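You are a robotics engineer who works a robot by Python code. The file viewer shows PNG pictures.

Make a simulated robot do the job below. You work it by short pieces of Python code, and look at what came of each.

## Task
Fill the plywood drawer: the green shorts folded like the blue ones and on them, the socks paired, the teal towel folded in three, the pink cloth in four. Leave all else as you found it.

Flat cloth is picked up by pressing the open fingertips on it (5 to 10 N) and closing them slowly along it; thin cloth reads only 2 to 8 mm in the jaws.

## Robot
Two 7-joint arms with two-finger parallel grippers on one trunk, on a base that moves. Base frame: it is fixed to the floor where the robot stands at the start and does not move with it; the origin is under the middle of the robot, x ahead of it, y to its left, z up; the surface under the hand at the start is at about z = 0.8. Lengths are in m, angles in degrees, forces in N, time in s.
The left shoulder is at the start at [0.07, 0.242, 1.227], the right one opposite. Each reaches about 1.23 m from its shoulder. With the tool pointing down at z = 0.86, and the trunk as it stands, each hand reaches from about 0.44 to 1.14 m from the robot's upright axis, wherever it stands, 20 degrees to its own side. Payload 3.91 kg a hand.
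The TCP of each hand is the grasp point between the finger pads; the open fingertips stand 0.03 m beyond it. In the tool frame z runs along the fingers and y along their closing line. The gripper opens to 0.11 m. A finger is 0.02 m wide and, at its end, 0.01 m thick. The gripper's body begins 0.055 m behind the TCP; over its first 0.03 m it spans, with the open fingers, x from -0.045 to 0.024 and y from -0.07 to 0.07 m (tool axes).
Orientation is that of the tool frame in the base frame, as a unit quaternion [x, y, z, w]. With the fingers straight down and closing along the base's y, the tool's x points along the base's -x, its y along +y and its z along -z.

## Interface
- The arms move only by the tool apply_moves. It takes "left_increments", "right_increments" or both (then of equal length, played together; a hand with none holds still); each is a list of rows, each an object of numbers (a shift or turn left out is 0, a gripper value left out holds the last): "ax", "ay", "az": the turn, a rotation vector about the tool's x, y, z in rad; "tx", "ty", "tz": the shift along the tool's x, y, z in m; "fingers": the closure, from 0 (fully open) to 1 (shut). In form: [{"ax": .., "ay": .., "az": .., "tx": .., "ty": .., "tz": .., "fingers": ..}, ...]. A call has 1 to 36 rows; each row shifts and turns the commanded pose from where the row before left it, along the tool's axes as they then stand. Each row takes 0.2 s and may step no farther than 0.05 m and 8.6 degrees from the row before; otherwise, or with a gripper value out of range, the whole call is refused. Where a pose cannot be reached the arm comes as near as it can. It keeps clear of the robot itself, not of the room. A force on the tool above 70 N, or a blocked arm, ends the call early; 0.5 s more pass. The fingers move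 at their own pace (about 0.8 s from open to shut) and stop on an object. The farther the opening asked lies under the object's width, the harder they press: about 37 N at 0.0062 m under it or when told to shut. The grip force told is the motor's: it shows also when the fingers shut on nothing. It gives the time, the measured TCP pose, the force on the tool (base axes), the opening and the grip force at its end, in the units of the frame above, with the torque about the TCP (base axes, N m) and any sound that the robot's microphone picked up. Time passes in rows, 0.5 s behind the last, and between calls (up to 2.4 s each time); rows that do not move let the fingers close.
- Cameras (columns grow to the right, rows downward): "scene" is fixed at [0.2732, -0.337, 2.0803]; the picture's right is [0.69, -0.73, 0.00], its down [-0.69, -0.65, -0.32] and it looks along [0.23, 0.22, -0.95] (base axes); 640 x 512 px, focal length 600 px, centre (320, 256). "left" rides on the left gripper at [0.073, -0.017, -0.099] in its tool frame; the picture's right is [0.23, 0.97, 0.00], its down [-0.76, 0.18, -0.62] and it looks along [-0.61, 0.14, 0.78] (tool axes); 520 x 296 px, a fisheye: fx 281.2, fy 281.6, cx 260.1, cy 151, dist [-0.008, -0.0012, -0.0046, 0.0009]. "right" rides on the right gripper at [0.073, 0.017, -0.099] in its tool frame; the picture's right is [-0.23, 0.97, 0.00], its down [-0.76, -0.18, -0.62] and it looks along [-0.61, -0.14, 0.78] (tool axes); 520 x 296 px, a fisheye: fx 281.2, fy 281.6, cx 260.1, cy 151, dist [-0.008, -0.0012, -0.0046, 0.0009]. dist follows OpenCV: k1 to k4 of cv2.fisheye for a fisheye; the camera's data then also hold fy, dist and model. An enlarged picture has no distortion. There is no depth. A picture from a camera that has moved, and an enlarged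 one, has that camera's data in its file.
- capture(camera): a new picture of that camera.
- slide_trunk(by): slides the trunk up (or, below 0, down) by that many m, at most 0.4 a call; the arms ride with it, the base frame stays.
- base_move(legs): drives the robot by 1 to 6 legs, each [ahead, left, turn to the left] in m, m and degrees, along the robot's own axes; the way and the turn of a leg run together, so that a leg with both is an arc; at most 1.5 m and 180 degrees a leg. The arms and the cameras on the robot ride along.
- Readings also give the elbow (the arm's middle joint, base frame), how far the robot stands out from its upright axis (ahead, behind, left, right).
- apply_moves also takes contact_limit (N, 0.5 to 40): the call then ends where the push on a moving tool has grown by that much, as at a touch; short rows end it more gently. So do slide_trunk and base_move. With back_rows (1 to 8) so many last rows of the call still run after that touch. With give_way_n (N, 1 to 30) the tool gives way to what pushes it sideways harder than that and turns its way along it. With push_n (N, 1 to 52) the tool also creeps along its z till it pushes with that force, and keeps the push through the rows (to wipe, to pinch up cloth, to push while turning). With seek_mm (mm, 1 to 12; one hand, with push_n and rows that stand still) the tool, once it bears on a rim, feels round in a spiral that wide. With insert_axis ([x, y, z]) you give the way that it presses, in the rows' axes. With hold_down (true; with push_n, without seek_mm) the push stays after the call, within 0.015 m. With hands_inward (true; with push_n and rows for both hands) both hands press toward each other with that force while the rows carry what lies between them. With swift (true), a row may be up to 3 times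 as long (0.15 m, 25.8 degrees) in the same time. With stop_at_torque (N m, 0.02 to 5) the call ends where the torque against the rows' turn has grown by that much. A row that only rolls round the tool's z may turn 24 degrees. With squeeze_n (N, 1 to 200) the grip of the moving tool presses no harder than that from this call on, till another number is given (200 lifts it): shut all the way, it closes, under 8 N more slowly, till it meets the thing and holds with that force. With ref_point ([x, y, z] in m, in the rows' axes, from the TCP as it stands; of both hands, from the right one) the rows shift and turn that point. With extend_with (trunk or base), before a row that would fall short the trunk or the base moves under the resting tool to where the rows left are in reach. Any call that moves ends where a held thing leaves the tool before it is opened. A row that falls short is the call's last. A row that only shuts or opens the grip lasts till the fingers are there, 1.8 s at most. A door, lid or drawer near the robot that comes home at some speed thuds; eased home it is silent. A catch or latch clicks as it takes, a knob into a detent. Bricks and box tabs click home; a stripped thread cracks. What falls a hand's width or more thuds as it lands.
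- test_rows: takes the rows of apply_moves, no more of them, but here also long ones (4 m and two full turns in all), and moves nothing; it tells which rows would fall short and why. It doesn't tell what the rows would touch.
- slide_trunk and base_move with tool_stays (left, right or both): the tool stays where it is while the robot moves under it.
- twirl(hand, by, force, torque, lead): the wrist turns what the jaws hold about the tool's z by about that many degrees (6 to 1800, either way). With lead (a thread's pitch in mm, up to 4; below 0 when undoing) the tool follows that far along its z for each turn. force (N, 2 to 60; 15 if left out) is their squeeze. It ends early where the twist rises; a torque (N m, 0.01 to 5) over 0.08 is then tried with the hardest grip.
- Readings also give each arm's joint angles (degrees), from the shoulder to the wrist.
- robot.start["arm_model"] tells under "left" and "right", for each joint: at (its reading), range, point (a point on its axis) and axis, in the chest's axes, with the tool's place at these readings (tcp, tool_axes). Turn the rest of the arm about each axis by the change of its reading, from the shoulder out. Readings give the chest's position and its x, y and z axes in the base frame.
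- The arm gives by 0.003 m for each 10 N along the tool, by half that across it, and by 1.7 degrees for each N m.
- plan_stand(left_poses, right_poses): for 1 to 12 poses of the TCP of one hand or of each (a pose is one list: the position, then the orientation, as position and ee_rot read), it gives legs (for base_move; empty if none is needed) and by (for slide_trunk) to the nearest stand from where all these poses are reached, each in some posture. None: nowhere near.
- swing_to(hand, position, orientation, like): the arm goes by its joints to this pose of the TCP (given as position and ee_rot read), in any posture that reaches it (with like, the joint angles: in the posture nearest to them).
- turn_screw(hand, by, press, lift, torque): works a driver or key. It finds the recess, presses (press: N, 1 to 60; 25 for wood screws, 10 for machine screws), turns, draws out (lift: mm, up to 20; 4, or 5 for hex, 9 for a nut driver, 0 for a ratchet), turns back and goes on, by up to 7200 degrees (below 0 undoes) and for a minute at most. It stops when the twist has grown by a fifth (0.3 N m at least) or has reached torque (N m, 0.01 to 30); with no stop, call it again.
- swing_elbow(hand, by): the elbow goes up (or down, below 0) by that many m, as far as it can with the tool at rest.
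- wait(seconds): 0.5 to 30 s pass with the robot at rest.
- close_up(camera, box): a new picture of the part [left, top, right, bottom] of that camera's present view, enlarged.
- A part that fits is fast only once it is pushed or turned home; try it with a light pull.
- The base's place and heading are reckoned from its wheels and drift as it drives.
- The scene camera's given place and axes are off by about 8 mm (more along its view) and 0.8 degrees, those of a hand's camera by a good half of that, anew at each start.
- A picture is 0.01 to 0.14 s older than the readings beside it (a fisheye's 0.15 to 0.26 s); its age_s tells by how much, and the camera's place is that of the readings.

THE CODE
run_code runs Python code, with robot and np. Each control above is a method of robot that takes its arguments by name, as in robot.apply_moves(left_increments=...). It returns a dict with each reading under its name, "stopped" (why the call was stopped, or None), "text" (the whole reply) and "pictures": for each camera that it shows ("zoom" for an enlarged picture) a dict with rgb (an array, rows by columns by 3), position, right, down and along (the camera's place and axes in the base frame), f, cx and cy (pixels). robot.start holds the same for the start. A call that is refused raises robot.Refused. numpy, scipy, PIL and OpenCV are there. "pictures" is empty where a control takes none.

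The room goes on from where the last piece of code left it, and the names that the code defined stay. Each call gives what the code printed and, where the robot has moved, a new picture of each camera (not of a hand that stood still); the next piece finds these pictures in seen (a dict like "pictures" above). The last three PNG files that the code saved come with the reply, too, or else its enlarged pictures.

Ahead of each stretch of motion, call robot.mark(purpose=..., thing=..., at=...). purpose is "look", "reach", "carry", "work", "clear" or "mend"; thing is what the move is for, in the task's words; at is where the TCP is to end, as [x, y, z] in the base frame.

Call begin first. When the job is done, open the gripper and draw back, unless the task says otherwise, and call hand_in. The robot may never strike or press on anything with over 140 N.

Request:
begin()

```text
The code runs in /workdir/runs/start0.
clock: 0.0
left_position: [0.7499, 0.3716, 1.0019]
left_ee_rot: [0.0, 1.0, 0.0, -0.001]
left_ft_force: [0.0, 0.0, 0.0]
left_ft_torque: [0.0, 0.0, 0.0]
left_gripper_width: 0.11
left_grip_force: 0.0
left_joint angles: [48.0, 49.2, -35.6, 106.6, 68.3, -114.6, 39.6]
left_elbow: [0.365, 0.638, 1.002]
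right_position: [0.7201, -0.2034, 0.9624]
right_ee_rot: [0.001, 1.0, -0.002, 0.0]
right_ft_force: [0.0, 0.0, 0.0]
right_ft_torque: [0.0, 0.0, 0.0]
right_gripper_width: 0.11
right_grip_force: 0.1
right_joint angles: [68.6, 47.7, -70.6, 112.0, 77.4, -98.1, 61.0]
right_elbow: [0.437, -0.619, 1.096]
trunk travel left (down, up): [-0.672, 0.268]
robot x, y, heading: [-0.0016, 0.0019, -0.2]
stands out: [0.82, 0.27, 0.74, 0.71]
chest position: [0.0114, 0.0008, 1.2259]
chest axes: [[1.0, -0.0001, -0.0093], [0.0001, 1.0, -0.0006], [0.0093, 0.0006, 1.0]]
at 0 s; pictures: scene, right, left
```

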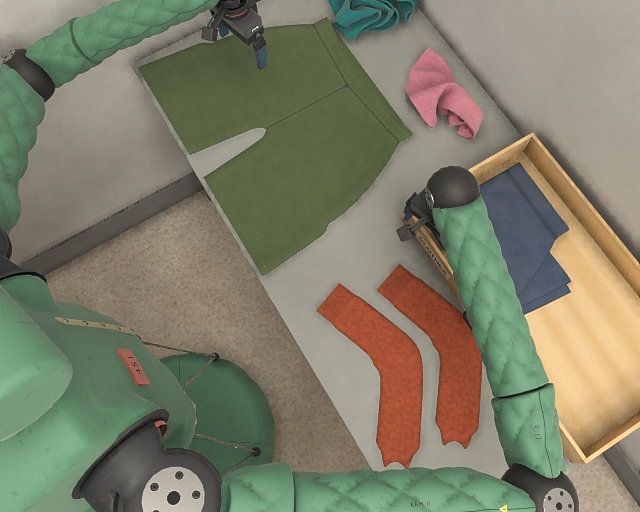

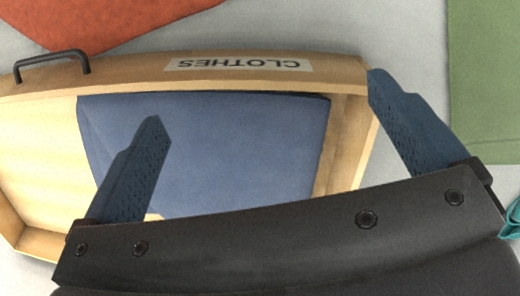

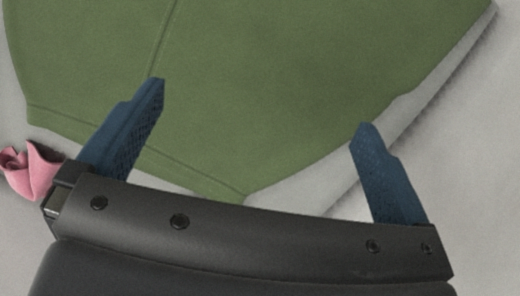

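```python
import numpy as np, json
from PIL import Image
s=robot.start
print(s.keys())
for k,v in s['pictures'].items():
    print(k,{a:(b if a!='rgb' else b.shape) for a,b in v.items()})
print(s['arm_model'])
im=Image.fromarray(s['pictures']['scene']['rgb']).resize((1280,1024),Image.LANCZOS); im.save('sc.png')
r=robot.close_up(camera='scene',box=[420,100,640,330])
Image.fromarray(r['pictures']['zoom']['rgb']).save('z1.png')
r=robot.close_up(camera='scene',box=[300,0,520,170])
Image.fromarray(r['pictures']['zoom']['rgb']).save('z2.png')
print(r['text'])
```

```text
dict_keys(['stopped', 'text', 'clock', 'left_position', 'left_ee_rot', 'left_ft_force', 'left_ft_torque', 'left_gripper_width', 'left_grip_force', 'left_joint angles', 'left_elbow', 'right_position', 'right_ee_rot', 'right_ft_force', 'right_ft_torque', 'right_gripper_width', 'right_grip_force', 'right_joint angles', 'right_elbow', 'trunk travel left (down, up)', 'robot x, y, heading', 'stands out', 'chest position', 'chest axes', 'pictures', 'arm_model'])
scene {'position': array([ 0.2732, -0.337 ,  2.0803]), 'right': array([ 0.6874, -0.7263,  0.    ]), 'down': array([-0.6877, -0.6508, -0.3217]), 'along': array([ 0.2337,  0.2211, -0.9468]), 'f': 600.2, 'cx': 320.0, 'cy': 256.0, 'age_s': 0.035, 'rgb': (512, 640, 3)}
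right {'position': array([ 0.6468, -0.1851,  1.0612]), 'right': array([ 0.2292,  0.9734, -0.0034]), 'down': array([ 0.7627, -0.1774,  0.622 ]), 'along': array([ 0.6048, -0.1452, -0.783 ]), 'f': 281.2, 'cx': 260.1, 'cy': 151.0, 'fy': 281.6, 'dist': array([-0.008 , -0.0012, -0.0046,  0.0009]), 'model': 'fisheye', 'age_s': 0.193, 'rgb': (296, 520, 3)}
left {'position': array([0.6769, 0.3546, 1.1015]), 'right': array([-2.265e-01,  9.740e-01,  6.000e-04]), 'down': array([0.7634, 0.1772, 0.6212]), 'along': array([ 0.6049,  0.1411, -0.7838]), 'f': 281.2, 'cx': 260.1, 'cy': 151.0, 'fy': 281.6, 'dist': array([-0.008 , -0.0012, -0.0046,  0.0009]), 'model': 'fisheye', 'age_s': 0.224, 'rgb': (296, 520, 3)}
{'left': {'at': [47.98, 49.22, -35.57, 106.63, 68.26, -114.6, 39.63], 'range': [[-66.0, 170.0], [-23.0, 147.0], [-147.0, 147.0], [2.0, 144.0], [-164.0, 164.0], [-115.0, 115.0], [-172.0, 172.0]], 'point': [[0.0586, 0.1551, 0.0014], [0.0586, 0.2417, 0.0015], [0.1379, 0.3646, -0.0687], [0.3554, 0.6373, -0.2205], [0.4926, 0.5674, -0.1642], [0.7277, 0.3701, -0.019], [0.7287, 0.3702, -0.074]], 'axis': [[0.0, -1.0, -0.0006], [0.6625, -0.0005, 0.7491], [-0.4892, -0.7576, 0.4322], [0.076, -0.5307, -0.8442], [-0.6925, 0.5811, -0.4276], [-0.6382, -0.7698, -0.0124], [-0.0176, -0.0016, 0.9998]], 'slides': [False, False, False, False, False, False, False], 'tcp': [0.731, 0.3704, -0.209], 'tool_axes': [[-0.9998, 0.0006, -0.0176], [0.0006, 1.0, 0.0016], [0.0176, 0.0016, -0.9998]]}, 'right': {'at': [68.63, 47.7, -70.61, 111.98, 77.45, -98.07, 61.03], 'range': [[-66.0, 170.0], [-23.0, 147.0], [-147.0, 147.0], [2.0, 144.0], [-164.0, 164.0], [-115.0, 115.0], [-172.0, 172.0]], 'point': [[0.0586, -0.1567, 0.0012], [0.0586, -0.2433, 0.0011], [0.1606, -0.3633, -0.0378], [0.4273, -0.6196, -0.1262], [0.5361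, -0.498, -0.11], [0.6987, -0.2043, -0.0598], [0.6996, -0.2043, -0.1148]], 'axis': [[0.0, -1.0, -0.0006], [-0.3557, 0.0006, -0.9346], [0.629, -0.7395, -0.2398], [0.106, -0.2241, 0.9688], [0.4788, 0.8654, 0.1478], [0.8737, -0.4861, 0.0163], [0.0179, -0.0014, -0.9998]], 'slides': [False, False, False, False, False, False, False], 'tcp': [0.7021, -0.2045, -0.2498], 'tool_axes': [[-0.9998, 0.002, -0.0179], [0.002, 1.0, -0.0014], [0.0179, -0.0014, -0.9998]]}}
2.91 times; it has an f, cx and cy of its own
at 0 s; pictures: sc.png, z1.png, z2.png
```

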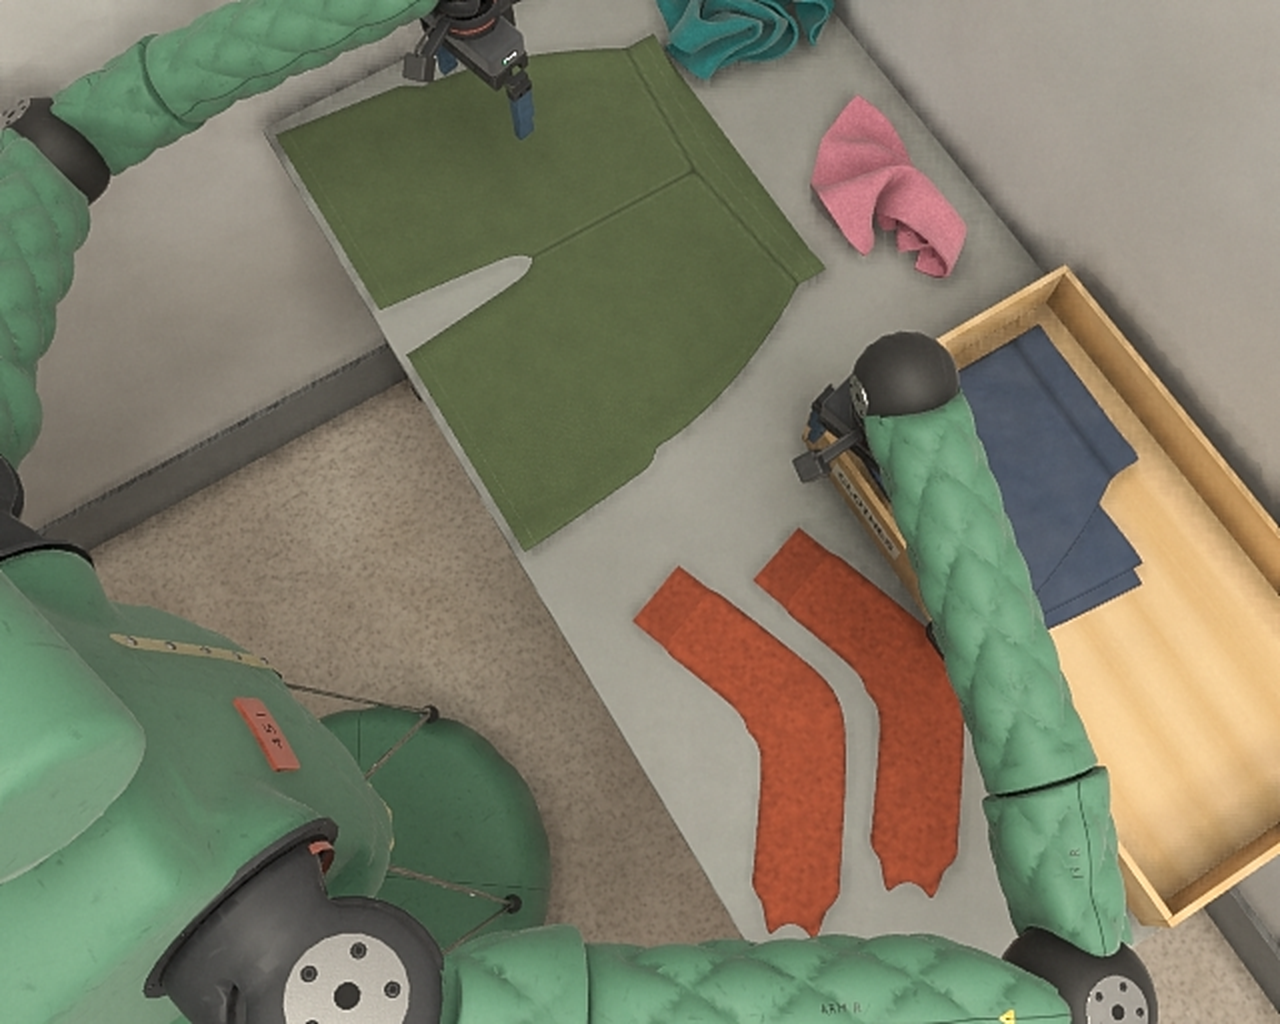

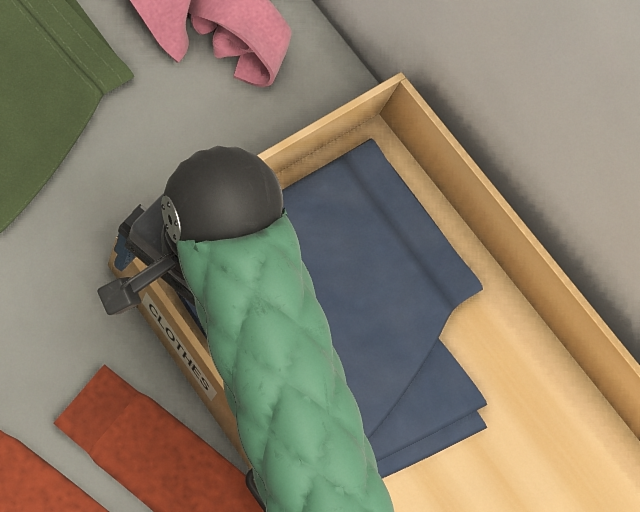

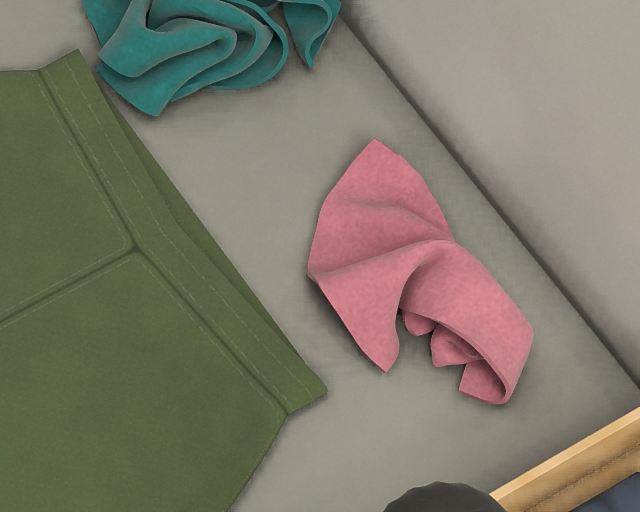

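```python
import cv2
from PIL import ImageDraw
from scipy.spatial.transform import Rotation as R
def proj(p,P):
    P=np.asarray(P,float); d=P-p['position']
    x=d@p['right']; y=d@p['down']; z=d@p['along']
    if p.get('model')=='fisheye':
        r=np.hypot(x,y); th=np.arctan2(r,z); k=p['dist']
        td=th*(1+k[0]*th**2+k[1]*th**4+k[2]*th**6+k[3]*th**8)
        s=td/np.maximum(r,1e-9)
        return np.stack([p['cx']+p['f']*x*s,p['cy']+p['fy']*y*s],-1)
    return np.stack([p['cx']+p['f']*x/z,p['cy']+p['f']*y/z],-1)
def ray(p,u,v):
    if p.get('model')=='fisheye':
        a=(u-p['cx'])/p['f']; b=(v-p['cy'])/p['fy']; td=np.hypot(a,b); k=p['dist']; th=td
        for _ in range(20): th=td/(1+k[0]*th**2+k[1]*th**4+k[2]*th**6+k[3]*th**8)
        s=np.sin(th)/max(td,1e-9); d=a*s*p['right']+b*s*p['down']+np.cos(th)*p['along']
    else:
        d=(u-p['cx'])/p['f']*p['right']+(v-p['cy'])/p['f']*p['down']+p['along']
    return d/np.linalg.norm(d)
def bp(p,u,v,z=0.8):
    d=ray(p,u,v); return p['position']+d*(z-p['position'][2])/d[2]
def top(p,x0=0.3,x1=1.15,y0=-0.85,y1=0.8,z=0.8,res=0.0013,name='top.png',grid=0.1,pts=None):
    # picture: up=+x, left=+y
    xs=np.arange(x1,x0,-res); ys=np.arange(y1,y0,-res)
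    X,Y=np.meshgrid(xs,ys,indexing='ij'); P=np.stack([X,Y,np.full_like(X,z)],-1)
    uv=proj(p,P).astype(np.float32)
    img=cv2.remap(np.ascontiguousarray(p['rgb']),uv[...,0]-0.5,uv[...,1]-0.5,cv2.INTER_CUBIC)
    im=Image.fromarray(img); d=ImageDraw.Draw(im,'RGBA')
    if grid:
        for x in np.arange(np.ceil(x0/grid)*grid,x1,grid):
            r=(x1-x)/res; d.line([(0,r),(im.width,r)],fill=(255,255,255,70)); d.text((2,r),f'{x:.2f}',fill=(255,255,0,255))
        for y in np.arange(np.ceil(y0/grid)*grid,y1,grid):
            c=(y1-y)/res; d.line([(c,0),(c,im.height)],fill=(255,255,255,70)); d.text((c+2,2),f'{y:.2f}',fill=(255,255,0,255))
    if pts is not None:
        for q in pts:
            c=(y1-q[1])/res; r=(x1-q[0])/res; d.ellipse([c-3,r-3,c+3,r+3],outline=(255,0,0,255))
    if name: im.save(name)
    return img
S0=robot.start['pictures']['scene']
top(S0)
top(robot.start['pictures']['right'],0.5,1.15,-0.75,0.2,z=0.81,res=0.001,name='tr.png')
top(robot.start['pictures']['left'],0.3,1.15,-0.1,0.9,z=0.8,res=0.001,name='tl.png')
```

```text
at 0 s; pictures: top.png, tr.png, tl.png
```

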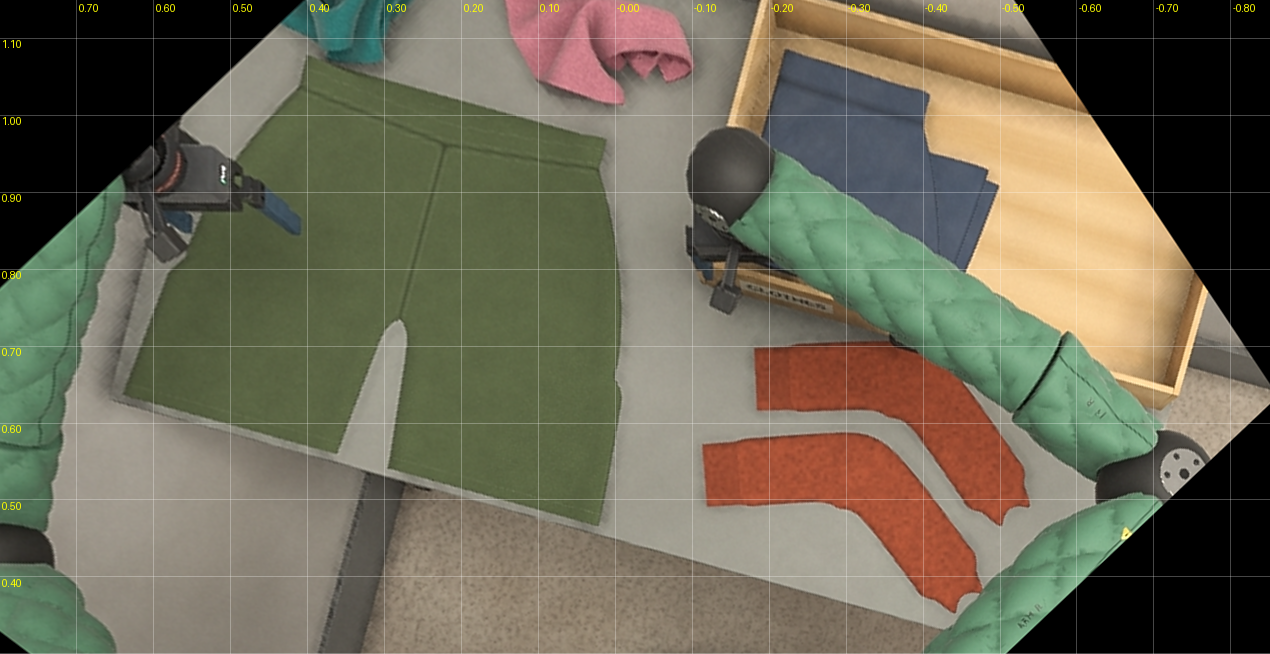

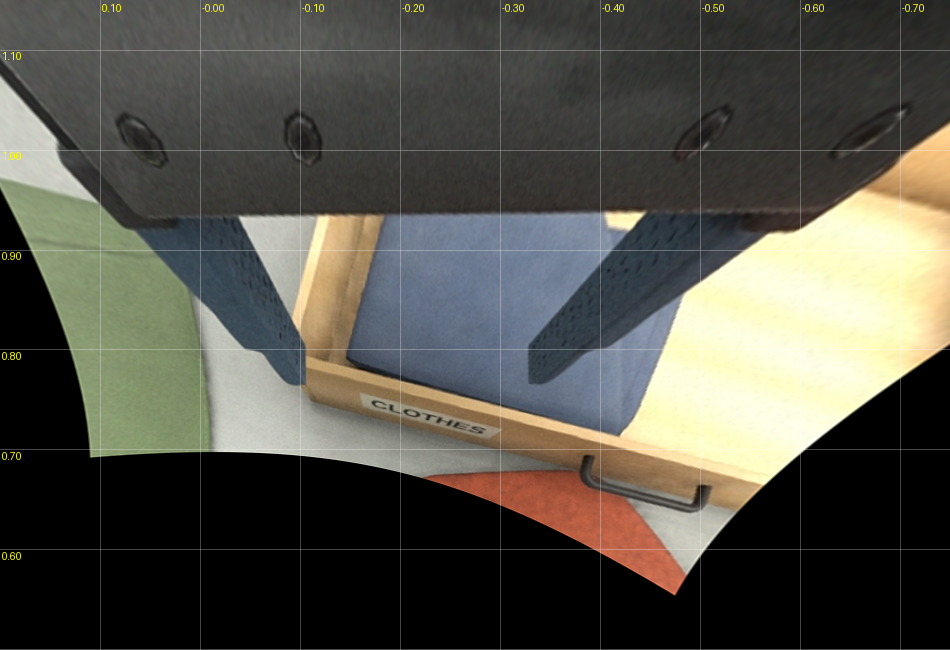

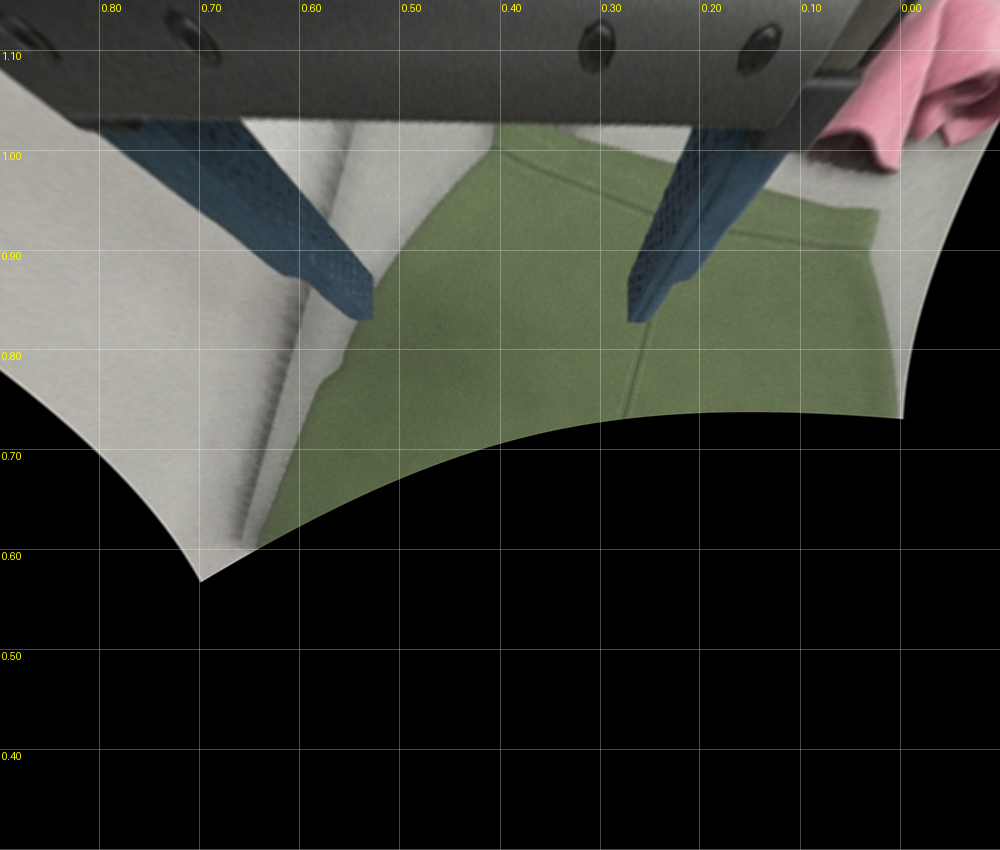

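```python
for nm,(u,v,z) in dict(sk1=(45,280,0),sk2=(200,197,0),tabFL=(132.5,65.5,.8),tabF2=(370,467,.8),back1=(421,10,.8),back2=(520,133,.8),left2=(200,32,.8),skb1=(603,457,0),skb2=(640,505,0)).items():
    print(nm,bp(S0,u,v,z).round(3))
r=robot.close_up(camera='scene',box=[190,0,300,88]); Z1=r['pictures']['zoom']; Image.fromarray(Z1['rgb']).save('z1.png')
r=robot.close_up(camera='scene',box=[380,170,490,258]); Z2=r['pictures']['zoom']; Image.fromarray(Z2['rgb']).save('z2.png')
r=robot.close_up(camera='right',box=[40,40,400,260]); Z3=r['pictures']['zoom']; Image.fromarray(Z3['rgb']).save('z3.png')
for nm,Z,P in (('L',Z1,s['left_position']),('R',Z2,s['right_position'])):
    for sy in (1,-1):
        for dx in (0.01,-0.01):
            print(nm,sy,dx,proj(Z,np.array(P)+[dx,sy*0.06,-0.03]).round(1))
```

```text
sk1 [0.037 0.807 0.   ]
sk2 [0.646 0.641 0.   ]
tabFL [0.633 0.655 0.8  ]
tabF2 [ 0.333 -0.419  0.8  ]
back1 [1.265 0.237 0.8  ]
back2 [ 1.151 -0.174  0.8  ]
left2 [0.82  0.606 0.8  ]
skb1 [ 0.919 -1.006  0.   ]
skb2 [ 0.88  -1.177  0.   ]
L 1 0.01 [170.5 236.5]
L 1 -0.01 [132.3 268.2]
L -1 0.01 [391.5 419.7]
L -1 -0.01 [353.3 452.8]
R 1 0.01 [140.8 300.1]
R 1 -0.01 [103.7 338.3]
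R -1 0.01 [403.1 521.1]
R -1 -0.01 [366.2 561. ]
at 0 s; pictures: z1.png, z2.png, z3.png
```

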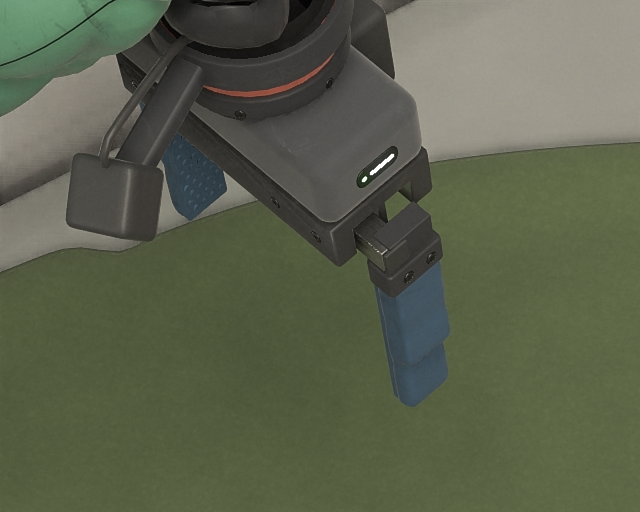

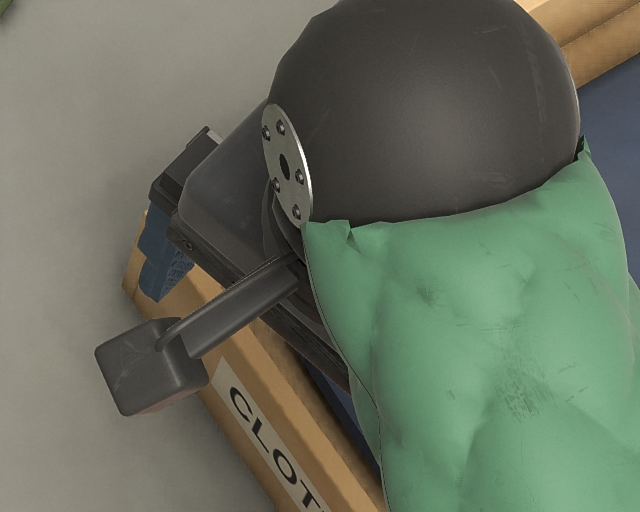

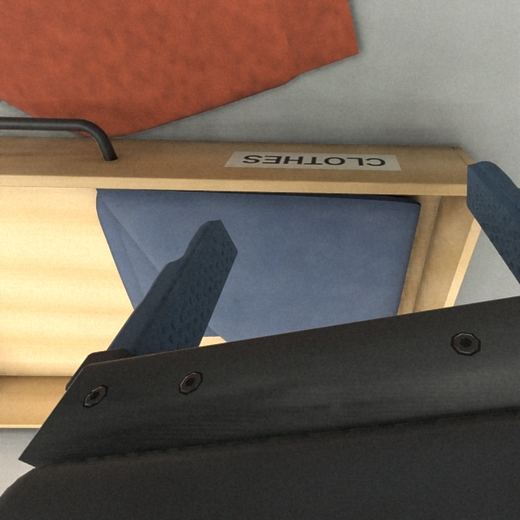

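```python
from scipy.optimize import least_squares
CAL=[]  # (P, pixel in full scene picture)
def z2full(Z,u,v):
    return np.array([S0['cx']+(u-Z['cx'])/Z['f']*S0['f'],S0['cy']+(v-Z['cy'])/Z['f']*S0['f']])
L=np.array(s['left_position']);Rr=np.array(s['right_position'])
CAL+=[(L+[.009,-.064,-.03],z2full(Z1,447,378)),(L+[-.009,-.064,-.03],z2full(Z1,411,406)),(L+[.009,.055,-.03],z2full(Z1,226,188)),(L+[-.009,.055,-.03],z2full(Z1,190,219)),(Rr+[-.009,.055,-.03],z2full(Z2,159,302))]
CORR=np.zeros(6)
def fix(p,c=None):
    c=CORR if c is None else c
    q=dict(p); Rm=R.from_rotvec(c[:3])
    for k in('right','down','along'): q[k]=Rm.apply(p[k])
    q['position']=p['position']+c[3:]
    return q
def calib():
    global CORR
    def f(c):
        q=fix(S0,c)
        return np.concatenate([(proj(q,P)-uv)/0.5 for P,uv in CAL]+[c[:3]/np.radians(0.6),c[3:]/0.007])
    o=least_squares(f,np.zeros(6)); CORR=o.x; print(np.degrees(CORR[:3]).round(2),CORR[3:].round(4),(o.fun[:-6]*0.5).round(1))
calib()
SC=fix(S0)
for nm,(u,v,z) in dict(sk1=(45,280,0),sk2=(200,197,0),tabFL=(132.5,65.5,.8),tabF2=(370,467,.8),back1=(421,10,.8),back2=(520,133,.8),left2=(200,32,.8),skb1=(603,457,0),skb2=(640,505,0)).items():
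    print(nm,bp(SC,u,v,z).round(3))
a=bp(SC,132.5,65.5);b=bp(SC,370,467); d=a-b; print(np.degrees(np.arctan2(d[0],d[1])))
TH=-np.arctan2(d[0],d[1])
U=np.array([np.cos(TH),np.sin(TH),0]);V=np.array([-np.sin(TH),np.cos(TH),0]);ZZ=np.array([0,0,1.])
def W(u,v,z): return u*U+v*V+z*ZZ
def T(P): P=np.asarray(P,float); return np.array([P@U,P@V,P[2]])
def topT(p,u0=0.35,u1=1.25,v0=-0.65,v1=0.9,z=0.8,res=0.0012,name='top.png',grid=0.1,pts=None):
    us=np.arange(u1,u0,-res); vs=np.arange(v1,v0,-res)
    A,B=np.meshgrid(us,vs,indexing='ij'); P=A[...,None]*U+B[...,None]*V+z*ZZ
    uv=proj(p,P).astype(np.float32)
    img=cv2.remap(np.ascontiguousarray(p['rgb']),uv[...,0]-0.5,uv[...,1]-0.5,cv2.INTER_CUBIC)
    im=Image.fromarray(img); d=ImageDraw.Draw(im,'RGBA')
    if grid:
        for x in np.arange(np.ceil(u0/grid)*grid,u1,grid):
            r=(u1-x)/res; d.line([(0,r),(im.width,r)],fill=(255,255,255,70)); d.text((2,r),f'{x:.2f}',fill=(255,255,0,255))
        for y in np.arange(np.ceil(v0/grid)*grid,v1,grid):
            c=(v1-y)/res; d.line([(c,0),(c,im.height)],fill=(255,255,255,70)); d.text((c+2,2),f'{y:.2f}',fill=(255,255,0,255))
    if pts is not None:
        for q in pts:
            c=(v1-q[1])/res; r=(u1-q[0])/res; d.ellipse([c-3,r-3,c+3,r+3],outline=(255,0,0,255))
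    if name: im.save(name)
    return img
topT(SC)
for nm,(u,v,z) in dict(sk1=(45,280,0),sk2=(200,197,0),tabFL=(132.5,65.5,.8),tabF2=(370,467,.8),back1=(421,10,.8),back2=(520,133,.8),left2=(200,32,.8),skb1=(603,457,0),skb2=(640,505,0)).items():
    print(nm,T(bp(SC,u,v,z)).round(3))
print('elbow',T(s['left_elbow']),T(s['right_elbow']))
```

```text
[-0.25  0.68  0.6 ] [-0.0044  0.0019 -0.0009] [-0.3 -0.5 -0.1 -0.2  0.   0.5  0.3  0.1  0.1  0.1]
sk1 [-0.003  0.796  0.   ]
sk2 [0.605 0.633 0.   ]
tabFL [0.6   0.648 0.8  ]
tabF2 [ 0.314 -0.422  0.8  ]
back1 [1.228 0.237 0.8  ]
back2 [ 1.121 -0.17   0.8  ]
left2 [0.786 0.6   0.8  ]
skb1 [ 0.895 -1.005  0.   ]
skb2 [ 0.858 -1.176  0.   ]
14.984617705678795
sk1 [-0.209  0.768  0.   ]
sk2 [0.421 0.768 0.   ]
tabFL [0.412 0.781 0.8  ]
tabF2 [ 0.412 -0.327  0.8  ]
back1 [1.125 0.547 0.8  ]
back2 [1.127 0.126 0.8  ]
left2 [0.604 0.783 0.8  ]
skb1 [ 1.125 -0.739  0.   ]
skb2 [ 1.133 -0.914  0.   ]
elbow [0.18762718 0.71067928 1.002     ] [ 0.5821884  -0.48496048  1.096     ]
at 0 s; pictures: top.png
```

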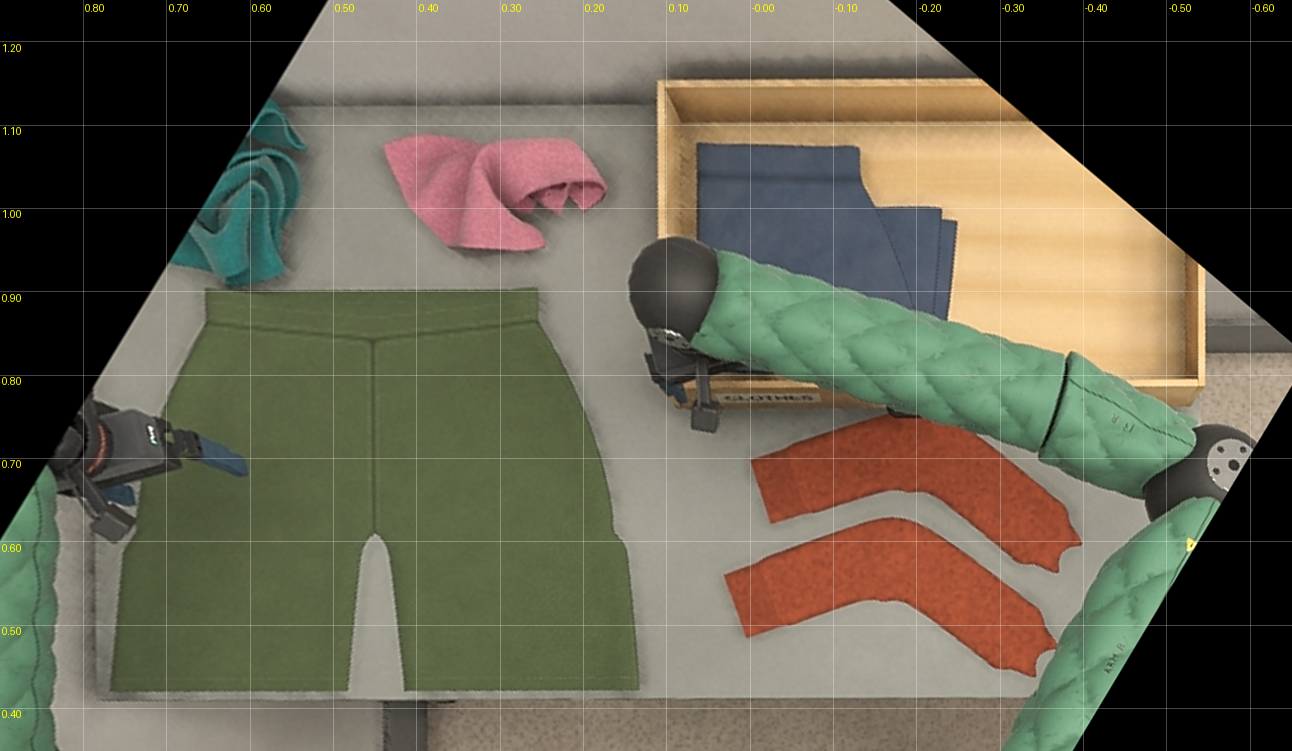

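```python
AM=s['arm_model']
ST=dict(s)
def fk(h,q,full=False):
    m=AM[h]; Rm=np.eye(3); t=np.zeros(3); pts=[];axs=[]
    for i in range(7):
        a=np.array(m['axis'][i]); a=a/np.linalg.norm(a); p=np.array(m['point'][i])
        pts.append(Rm@p+t); axs.append(Rm@a)
        Ri=R.from_rotvec(a*np.radians(q[i]-m['at'][i])).as_matrix()
        t=Rm@(p-Ri@p)+t; Rm=Rm@Ri
    P=Rm@np.array(m['tcp'])+t; Q=Rm@np.array(m['tool_axes']).T
    return (P,Q,np.array(pts),np.array(axs)) if full else (P,Q)
for h in('left','right'):
    P,Q,pts,_=fk(h,s[h+'_joint angles'],True); C=np.array(s['chest axes']).T
    print(h,C@P+s['chest position'],(pts@C.T+s['chest position']).round(3), np.linalg.norm(pts[3]-pts[1]),np.linalg.norm(pts[5]-pts[3]))
r=robot.test_rows(left_increments=[dict(tx=0.05,tz=0.1,az=0.3)])
print(r)
def Rt(yaw=0,tilt=0,tdir=0):
    # yaw: turn about vertical from the table's axes (0: closing along v, camera toward -u); tilt: fingers lean toward direction tdir (deg from +u toward +v)
    R0=R.from_euler('z',TH+np.radians(yaw))*R.from_quat([0,1,0,0])
    d=np.cos(np.radians(tdir))*U+np.sin(np.radians(tdir))*V
    return R.from_rotvec(np.cross(-ZZ,d)*np.radians(tilt))*R0
def pose(P,Q): return list(map(float,P))+list(map(float,Q.as_quat()))
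r=robot.plan_stand(left_poses=[pose(W(.44,.72,.83),Rt(90)),pose(W(.44,.17,.83),Rt(90))],right_poses=[pose(W(.88,.63,.83),Rt(0)),pose(W(.88,.28,.83),Rt(0))])
print(r)
```

```text
left [0.74058905 0.37075216 1.00975464] [[0.07  0.156 1.227]
 [0.07  0.242 1.227]
 [0.149 0.365 1.156]
 [0.365 0.638 1.002]
 [0.503 0.568 1.057]
 [0.739 0.371 1.2  ]
 [0.74  0.371 1.145]] 0.5421011000645527 0.5006050148207292
right [ 0.7110214  -0.20398862  0.96948377] [[ 0.07  -0.156  1.227]
 [ 0.07  -0.243  1.227]
 [ 0.172 -0.363  1.187]
 [ 0.437 -0.619  1.096]
 [ 0.546 -0.497  1.111]
 [ 0.709 -0.204  1.16 ]
 [ 0.71  -0.204  1.105]] 0.5419840127407303 0.5005407144243105
{'stopped': None, 'text': 'every row is in reach', 'every row is in reach': '', 'pictures': {}}
{'stopped': None, 'text': 'legs: [[0.225, 0.225, 0.0]]\nby: 0.0', 'legs': [[0.225, 0.225, 0.0]], 'by': 0.0, 'pictures': {}}
at 0 s; pictures: scene
```

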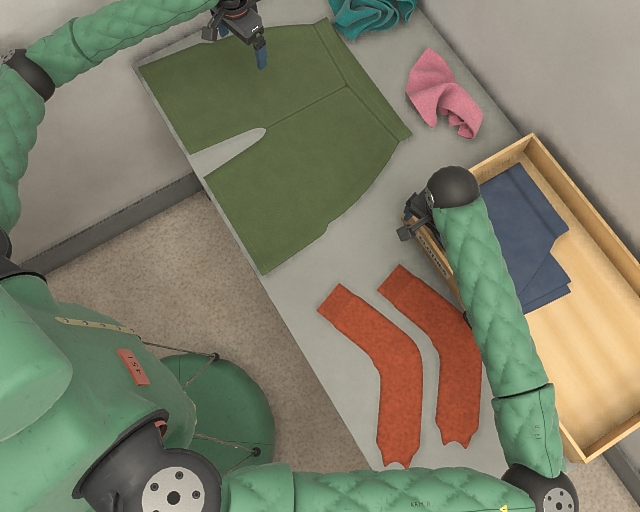

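```python
def chest_of(bu,bv,phi,zs):
    Rm=R.from_euler('z',TH+np.radians(phi)).as_matrix()
    return W(bu,bv,zs)+Rm@np.array([0.013,0,0]),Rm
def jac(h,q):
    P,Q,pts,axs=fk(h,q,True)
    return P,Q,pts,np.vstack([np.cross(axs,P-pts).T,axs.T])
def ikstep(h,q,P,Q,ch,n=30):
    c,C=ch; Pc=C.T@(P-c); Qc=C.T@Q.as_matrix(); q=np.array(q,float); rg=np.array(AM[h]['range'])
    for _ in range(n):
        p,Rm,pts,J=jac(h,q)
        e=np.concatenate([Pc-p,R.from_matrix(Qc@Rm.T).as_rotvec()])
        if np.linalg.norm(e)<1e-4: break
        dq=J.T@np.linalg.solve(J@J.T+1e-4*np.eye(6),e); dq*=min(1,0.2/np.abs(dq).max())
        q=np.clip(q+np.degrees(dq),rg[:,0],rg[:,1])
    return q,np.linalg.norm(e),T(C@pts[3]+c)
def family(h,P,Q,ch,q0,N=150,seed=0):
    rng=np.random.default_rng(seed); out=[]
    for i in range(N):
        q,e,el=ikstep(h,np.array(q0)+rng.normal(0,35,7),P,Q,ch,60)
        if e<1e-3: out.append((q,el))
    return out
np.set_printoptions(suppress=True,linewidth=160,precision=3)
def tips(u,v,z,Q): return W(u,v,z)-Q.apply([0,0,0.03])
QL0=Rt(90,15,90); QR0=Rt(0,10,0)
for cand in [(0.12,0.17,15,1.43),(0.11,0.12,30,1.43)]:
    ch=chest_of(*cand); print(cand)
    F=family('left',tips(.46,.748,.8,QL0),QL0,ch,s['left_joint angles'],60)
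    F.sort(key=lambda a:a[1][1])
    for q,el in F[::3]: print(q.round(0),el)
    F=family('right',tips(.88,.635,.8,QR0),QR0,ch,s['right_joint angles'],20)
    print('R')
    for q,el in F[::3]: print(q.round(0),el)
```

```text
(0.12, 0.17, 15, 1.43)
[  2. -22.  41. 118. -26. -91.  26.] [0.224 0.258 0.924]
[ -5. -12.  31. 118. -18. -96.  39.] [0.138 0.325 0.898]
[ -15.   11.   13.  118.   -0. -100.   65.] [0.007 0.504 0.909]
[ -16.   18.    9.  118.    5. -100.   73.] [-0.016  0.561  0.927]
[-17.  25.   4. 118.  11. -99.  81.] [-0.032  0.622  0.953]
[-17.  28.   2. 118.  13. -98.  85.] [-0.036  0.646  0.965]
[-17.  30.   1. 118.  14. -98.  86.] [-0.038  0.658  0.972]
[-16.  41.  -7. 118.  21. -94.  97.] [-0.038  0.741  1.025]
[-16.  43.  -9. 118.  22. -93.  99.] [-0.036  0.753  1.034]
[-14.  49. -15. 118.  26. -90. 106.] [-0.025  0.799  1.073]
[-10.  56. -23. 118.  30. -87. 113.] [-0.005  0.844  1.118]
[ -6.  61. -30. 118.  33. -84. 117.] [0.013 0.871 1.15 ]
[ -3.  63. -34. 118.  34. -82. 119.] [0.022 0.881 1.163]
[  4.  66. -43. 118.  36. -79. 124.] [0.044 0.902 1.194]
[ 14.  70. -57. 118.  38. -76. 128.] [0.07  0.921 1.227]
[ 22.  71. -66. 118.  39. -74. 131.] [0.088 0.93  1.247]
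[ 26.  72. -70. 118.  39. -73. 132.] [0.095 0.933 1.254]
[ 34.  72. -80. 118.  40. -71. 134.] [0.111 0.94  1.272]
[ 46.  72. -94. 118.  41. -69. 137.] [0.133 0.946 1.293]
[  70.   70. -123.  118.   43.  -63.  145.] [0.189 0.953 1.342]
R
[ 58. -10. -84.  44.  50. -73.  74.] [0.654 0.193 1.158]
[ 59. -10. -86.  44.  52. -72.  74.] [0.658 0.193 1.163]
[  70.  -12. -114.   44.   79.  -61.   80.] [0.688 0.217 1.245]
[ 62. -10. -93.  44.  59. -69.  76.] [0.669 0.196 1.183]
[ 50. -12. -65.  44.  31. -78.  67.] [0.615 0.199 1.112]
[ 53. -11. -73.  44.  39. -76.  70.] [0.633 0.194 1.13 ]
[ 53. -11. -73.  44.  39. -76.  70.] [0.633 0.194 1.129]
(0.11, 0.12, 30, 1.43)
[  4. -16.  23. 108. -25. -93.  32.] [0.185 0.285 0.912]
[ -0.  -1.  10. 108. -13. -98.  47.] [0.088 0.379 0.891]
[  -1.   14.   -2.  108.    0. -100.   64.] [0.014 0.49  0.905]
[  -1.   18.   -6.  108.    4. -100.   68.] [-0.002  0.525  0.916]
[  0.  24. -11. 108.  10. -99.  75.] [-0.02   0.573  0.936]
[  1.  27. -14. 108.  12. -99.  78.] [-0.026  0.592  0.945]
[  3.  32. -19. 108.  17. -97.  84.] [-0.036  0.636  0.97 ]
[  4.  36. -23. 108.  20. -96.  88.] [-0.039  0.666  0.99 ]
[  5.  38. -26. 108.  22. -95.  90.] [-0.04   0.681  1.001]
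[  7.  40. -29. 108.  23. -94.  92.] [-0.041  0.698  1.013]
[  9.  43. -33. 108.  26. -92.  96.] [-0.039  0.721  1.033]
[ 13.  47. -39. 108.  29. -90. 100.] [-0.035  0.752  1.061]
[ 15.  48. -42. 108.  31. -89. 102.] [-0.031  0.764  1.074]
[ 19.  51. -49. 108.  33. -87. 106.] [-0.024  0.786  1.098]
[ 23.  53. -54. 108.  35. -85. 108.] [-0.017  0.801  1.117]
[ 27.  54. -59. 108.  37. -83. 111.] [-0.009  0.816  1.136]
[ 33.  56. -67. 108.  39. -81. 114.] [0.005 0.834 1.164]
[ 41.  57. -78. 108.  42. -77. 118.] [0.023 0.853 1.196]
[ 48.  58. -87. 108.  44. -75. 121.] [0.041 0.866 1.224]
[  74.   54. -120.  108.   50.  -63.  133.] [0.12  0.891 1.321]
R
[ 58.   4. -78.  50.  50. -74.  79.] [0.697 0.175 1.152]
[ 59.   4. -81.  50.  52. -73.  80.] [0.702 0.176 1.16 ]
[  71.    3. -110.   50.   78.  -61.   86.] [0.733 0.206 1.25 ]
[ 63.   5. -91.  50.  61. -69.  82.] [0.717 0.182 1.19 ]
[ 50.   1. -60.  50.  34. -80.  72.] [0.658 0.178 1.104]
[ 53.   3. -68.  50.  40. -78.  75.] [0.675 0.175 1.123]
[ 54.   3. -69.  50.  41. -77.  76.] [0.678 0.175 1.126]
at 0 s; pictures: none, as the robot has not moved
```

```python
from scipy.interpolate import PchipInterpolator, CubicSpline
from scipy.spatial.transform import Slerp, RotationSpline
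def upd(r):
    for k,v in r.items():
        if k!='pictures': ST[k]=v
    return r
def cur(h): return np.array(ST[h+'_position']),R.from_quat(ST[h+'_ee_rot'])
def show(r=None):
    if r is not None: print('stopped:',r.get('stopped'),'t',r.get('clock'))
    for h in('left','right'):
        P,Q=cur(h); tp=T(P+Q.apply([0,0,.03]))
        print(h,'tips',tp,'w',ST[h+'_gripper_width'],'gf',ST[h+'_grip_force'],'F',ST[h+'_ft_force'],'elb',T(ST[h+'_elbow']),'q',ST[h+'_joint angles'])
def clo(w): return float(np.clip(1-w/0.11,0,1))
def rows_from(h,poses,start=None):
    P,Q=cur(h) if start is None else start; out=[]
    for (p,q,f) in poses:
        t=Q.inv().apply(p-P); a=(Q.inv()*q).as_rotvec()
        d=dict(tx=float(t[0]),ty=float(t[1]),tz=float(t[2]),ax=float(a[0]),ay=float(a[1]),az=float(a[2]))
        if f is not None: d['fingers']=float(f)
        out.append(d); P,Q=p,q
    return out
def plan(L=None,Rr=None,speed=0.2,rot=35,hold=0,minrows=2):
    # waypoints: (tips in table axes, Q, opening or None); smooth path of the fingertips through them
    H={h:w for h,w in(('left',L),('right',Rr)) if w}; D={}
    for h,w in H.items():
        P,Q=cur(h); D[h]=[(T(P+Q.apply([0,0,.03])),Q,None)]+[(np.array(a[0],float),a[1],a[2] if len(a)>2 else None) for a in w]
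    n=len(next(iter(D.values()))); ts=[0]
    for i in range(1,n):
        ts.append(ts[-1]+max(1e-3,max(max(np.linalg.norm(d[i][0]-d[i-1][0])/speed,np.degrees((d[i][1]*d[i-1][1].inv()).magnitude())/rot) for d in D.values())))
    ts=np.array(ts); N=max(minrows,int(np.ceil(ts[-1]/0.2))+1)
    while True:
        wts=np.ones(N)
        if N>=4: wts[0]=wts[-1]=0.45
        if N>=8: wts[1]=wts[-2]=0.85
        tt=np.minimum(np.cumsum(wts)/wts.sum()*ts[-1],ts[-1]); out={}; ok=True
        for h,d in D.items():
            pp=PchipInterpolator(ts,np.array([a[0] for a in d]))(tt); qq=Slerp(ts,R.concatenate([a[1] for a in d]))(tt)
            poses=[]
            for k in range(N):
                i=min(n-1,max(1,int(np.searchsorted(ts,tt[k]-1e-9)))); f=d[i][2]
                poses.append((W(*pp[k])-qq[k].apply([0,0,.03]),qq[k],None if f is None else clo(f)))
            poses+=[poses[-1]]*hold; out[h]=poses
            for r_ in rows_from(h,poses):
                if np.linalg.norm([r_['tx'],r_['ty'],r_['tz']])>0.049 or np.linalg.norm([r_['ax'],r_['ay'],r_['az']])>np.radians(8.4): ok=False
        if ok: return out
        N+=1
def chest_now(): return np.array(ST['chest position']),np.array(ST['chest axes']).T
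def sim(pl,every=4):
    for h,poses in pl.items():
        q=ST[h+'_joint angles']; print(h,len(poses))
        for k,(p,Q,f) in enumerate(poses):
            q,e,el=ikstep(h,q,p,Q,chest_now())
            if k%every==0 or k==len(poses)-1: print('  ',k,T(p),'elb',el,q.round(0),round(e,3))
def test(pl):
    n=len(next(iter(pl.values()))); st=int(np.ceil(n/36))
    idx=sorted(set(list(range(st-1,n,st))+[n-1]))[-36:]
    r=robot.test_rows(**{h+'_increments':rows_from(h,[p[i] for i in idx]) for h,p in pl.items()}); print(n,'rows:',r['text']); return r['text'].startswith('every row')
LAST={}
def run(pl,**kw):
    rows={h:rows_from(h,p) for h,p in pl.items()}; n=len(next(iter(rows.values())))
    parts=int(np.ceil(n/36)); step=int(np.ceil(n/parts))
    for i in range(0,n,step):
        r=upd(robot.apply_moves(**{h+'_increments':x[i:i+step] for h,x in rows.items()},**kw))
        LAST.update(r['pictures'])
        if r['stopped']: break
    show(r); return r
def mark(p,thing,at): robot.mark(purpose=p,thing=thing,at=[float(x) for x in W(*at)])
# approach poses before the turn of the base
def back(P,Q,frm,to):
    # pose that, with base 'frm', becomes (P,Q) once the base is at 'to' (table axes; bu,bv,phi)
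    Rz=R.from_euler('z',np.radians(frm[2]-to[2]))
    return Rz.apply(np.array(P)-[to[0],to[1],0])+[frm[0],frm[1],0],Rz*Q
b0=(0,0,15); b1=(0.10,0.0,45)
QL0=Rt(90,12,90); QR0=Rt(0,15,0)
aL=back((0.46,0.68,0.92),QL0,b0,b1); aR=back((0.87,0.61,0.95),QR0,b0,b1)
pl=plan([(*aL,0.05)],[(*aR,0.05)]); sim(pl); test(pl)
```

```text
left 8
   0 [0.63  0.543 0.998] elb [0.196 0.704 0.995] [  48.   48.  -36.  106.   67. -114.   43.] 0.0
   4 [0.641 0.456 0.968] elb [0.228 0.664 0.954] [  46.   41.  -39.  111.   55. -115.   75.] 0.0
   7 [0.649 0.403 0.949] elb [0.255 0.648 0.952] [  48.   39.  -46.  112.   51. -115.   95.] 0.0
right 8
   0 [0.763 0.    0.964] elb [ 0.592 -0.466  1.093] [ 69.  45. -71. 108.  76. -98.  63.] 0.0
   4 [0.889 0.092 0.973] elb [ 0.642 -0.343  1.1  ] [ 73.  32. -72.  88.  65. -98.  81.] 0.0
   7 [0.965 0.147 0.979] elb [ 0.659 -0.251  1.114] [ 76.  22. -73.  72.  59. -97.  90.] 0.0
8 rows: every row is in reach
at 0 s; pictures: scene
```

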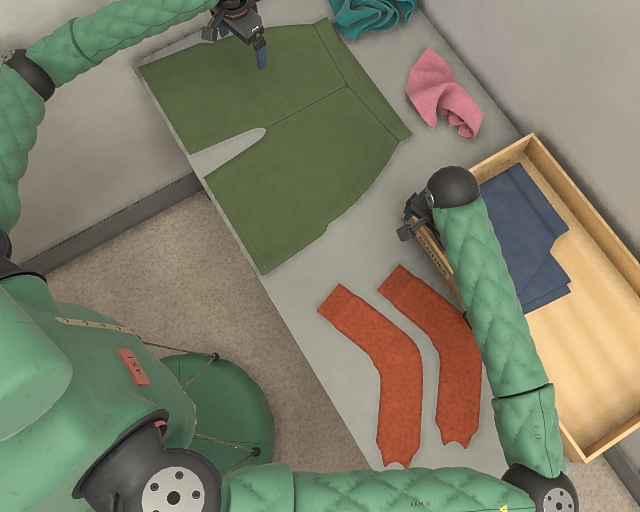

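```python
mark('reach','green shorts',(0.46,0.74,0.83))
r=run(pl)
r=upd(robot.slide_trunk(by=0.17,tool_stays='both')); show(r); print(r['text'])
```

```text
stopped: None t 2.8
left tips [0.651 0.409 0.921] w 0.0497 gf 0.0 F [0.0, -0.4, 0.4] elb [0.256 0.699 1.05 ] q [61.4, 46.1, -63.7, 114.5, 61.3, -105.1, 104.1]
right tips [0.971 0.143 0.951] w 0.0502 gf 0.1 F [0.1, 0.0, 0.4] elb [ 0.659 -0.262  1.117] q [76.4, 23.4, -72.9, 75.2, 59.2, -98.0, 91.7]
stopped: None t 5.9
left tips [0.651 0.408 0.92 ] w 0.0497 gf 0.0 F [0.1, -0.3, 0.4] elb [0.23  0.683 1.157] q [52.1, 45.0, -69.8, 108.2, 50.5, -92.8, 103.0]
right tips [0.971 0.143 0.95 ] w 0.0502 gf 0.1 F [-0.3, 0.1, 0.4] elb [ 0.638 -0.253  1.211] q [67.9, 21.6, -76.8, 69.6, 53.8, -87.0, 91.8]
clock: 5.9
left_position: [0.7298, 0.2217, 0.9497]
left_ee_rot: [-0.38, 0.919, 0.04, 0.099]
left_ft_force: [0.1, -0.3, 0.4]
left_ft_torque: [0.04, 0.02, 0.01]
left_gripper_width: 0.0497
left_grip_force: 0.0
left_joint angles: [52.1, 45.0, -69.8, 108.2, 50.5, -92.8, 103.0]
left_elbow: [0.399, 0.6, 1.157]
right_position: [0.9691, -0.1074, 0.9789]
right_ee_rot: [0.378, 0.917, -0.05, 0.121]
right_ft_force: [-0.3, 0.1, 0.4]
right_ft_torque: [0.0, -0.02, -0.01]
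right_gripper_width: 0.0502
right_grip_force: 0.1
right_joint angles: [67.9, 21.6, -76.8, 69.6, 53.8, -87.0, 91.8]
right_elbow: [0.551, -0.409, 1.211]
trunk travel left (down, up): [-0.842, 0.098]
robot x, y, heading: [-0.0016, 0.0019, -0.2]
stands out: [1.02, 0.27, 0.69, 0.5]
chest position: [0.0148, 0.0019, 1.3965]
chest axes: [[0.9999, -0.0002, -0.0106], [0.0001, 1.0, -0.0014], [0.0106, 0.0014, 0.9999]]
at 6 s; pictures: scene, right, left
```

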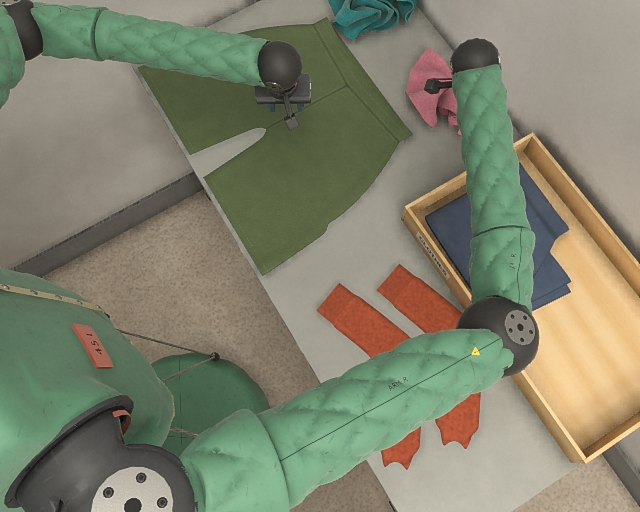

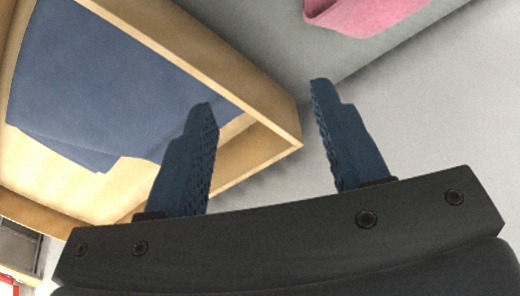

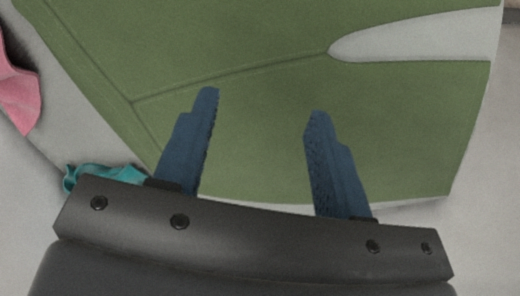

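```python
r=upd(robot.swing_elbow(hand='left',by=-0.15)); show(r)
el=T(ST['left_elbow']); rad=np.hypot(el[0],el[1]); print(rad)
if rad<0.68:
    # arc leg: end displacement wanted in the table frame (0.10,0), turn +30
    d=R.from_euler('z',-np.radians(15+15)).apply([0.10,0,0])
    r=upd(robot.base_move(legs=[[float(d[0]),float(d[1]),30.0]])); show(r); print(r['robot x, y, heading'],T([*r['robot x, y, heading'][:2],0]))
```

```text
stopped: None t 7.6
left tips [0.651 0.408 0.921] w 0.0497 gf 0.0 F [0.2, -0.4, 0.3] elb [0.186 0.578 1.002] q [29.8, 32.0, -37.8, 108.2, 31.9, -108.4, 85.0]
right tips [0.971 0.143 0.951] w 0.0502 gf 0.0 F [0.0, 0.5, -0.1] elb [ 0.639 -0.251  1.211] q [68.0, 21.6, -76.8, 69.5, 53.8, -87.1, 91.7]
0.6069110313711559
stopped: None t 9.6
left tips [0.474 0.668 0.922] w 0.0497 gf 0.0 F [0.1, -0.3, 0.3] elb [-0.015  0.596  1.003] q [29.8, 32.1, -38.0, 108.3, 31.9, -108.4, 85.2]
right tips [0.882 0.588 0.952] w 0.0502 gf 0.1 F [0.0, 0.2, 0.2] elb [0.78  0.083 1.211] q [68.0, 21.7, -76.8, 69.8, 53.8, -87.2, 91.8]
[0.0943, -0.026, 28.5] [ 0.098 -0.001  0.   ]
at 10 s; pictures: scene, right, left
```

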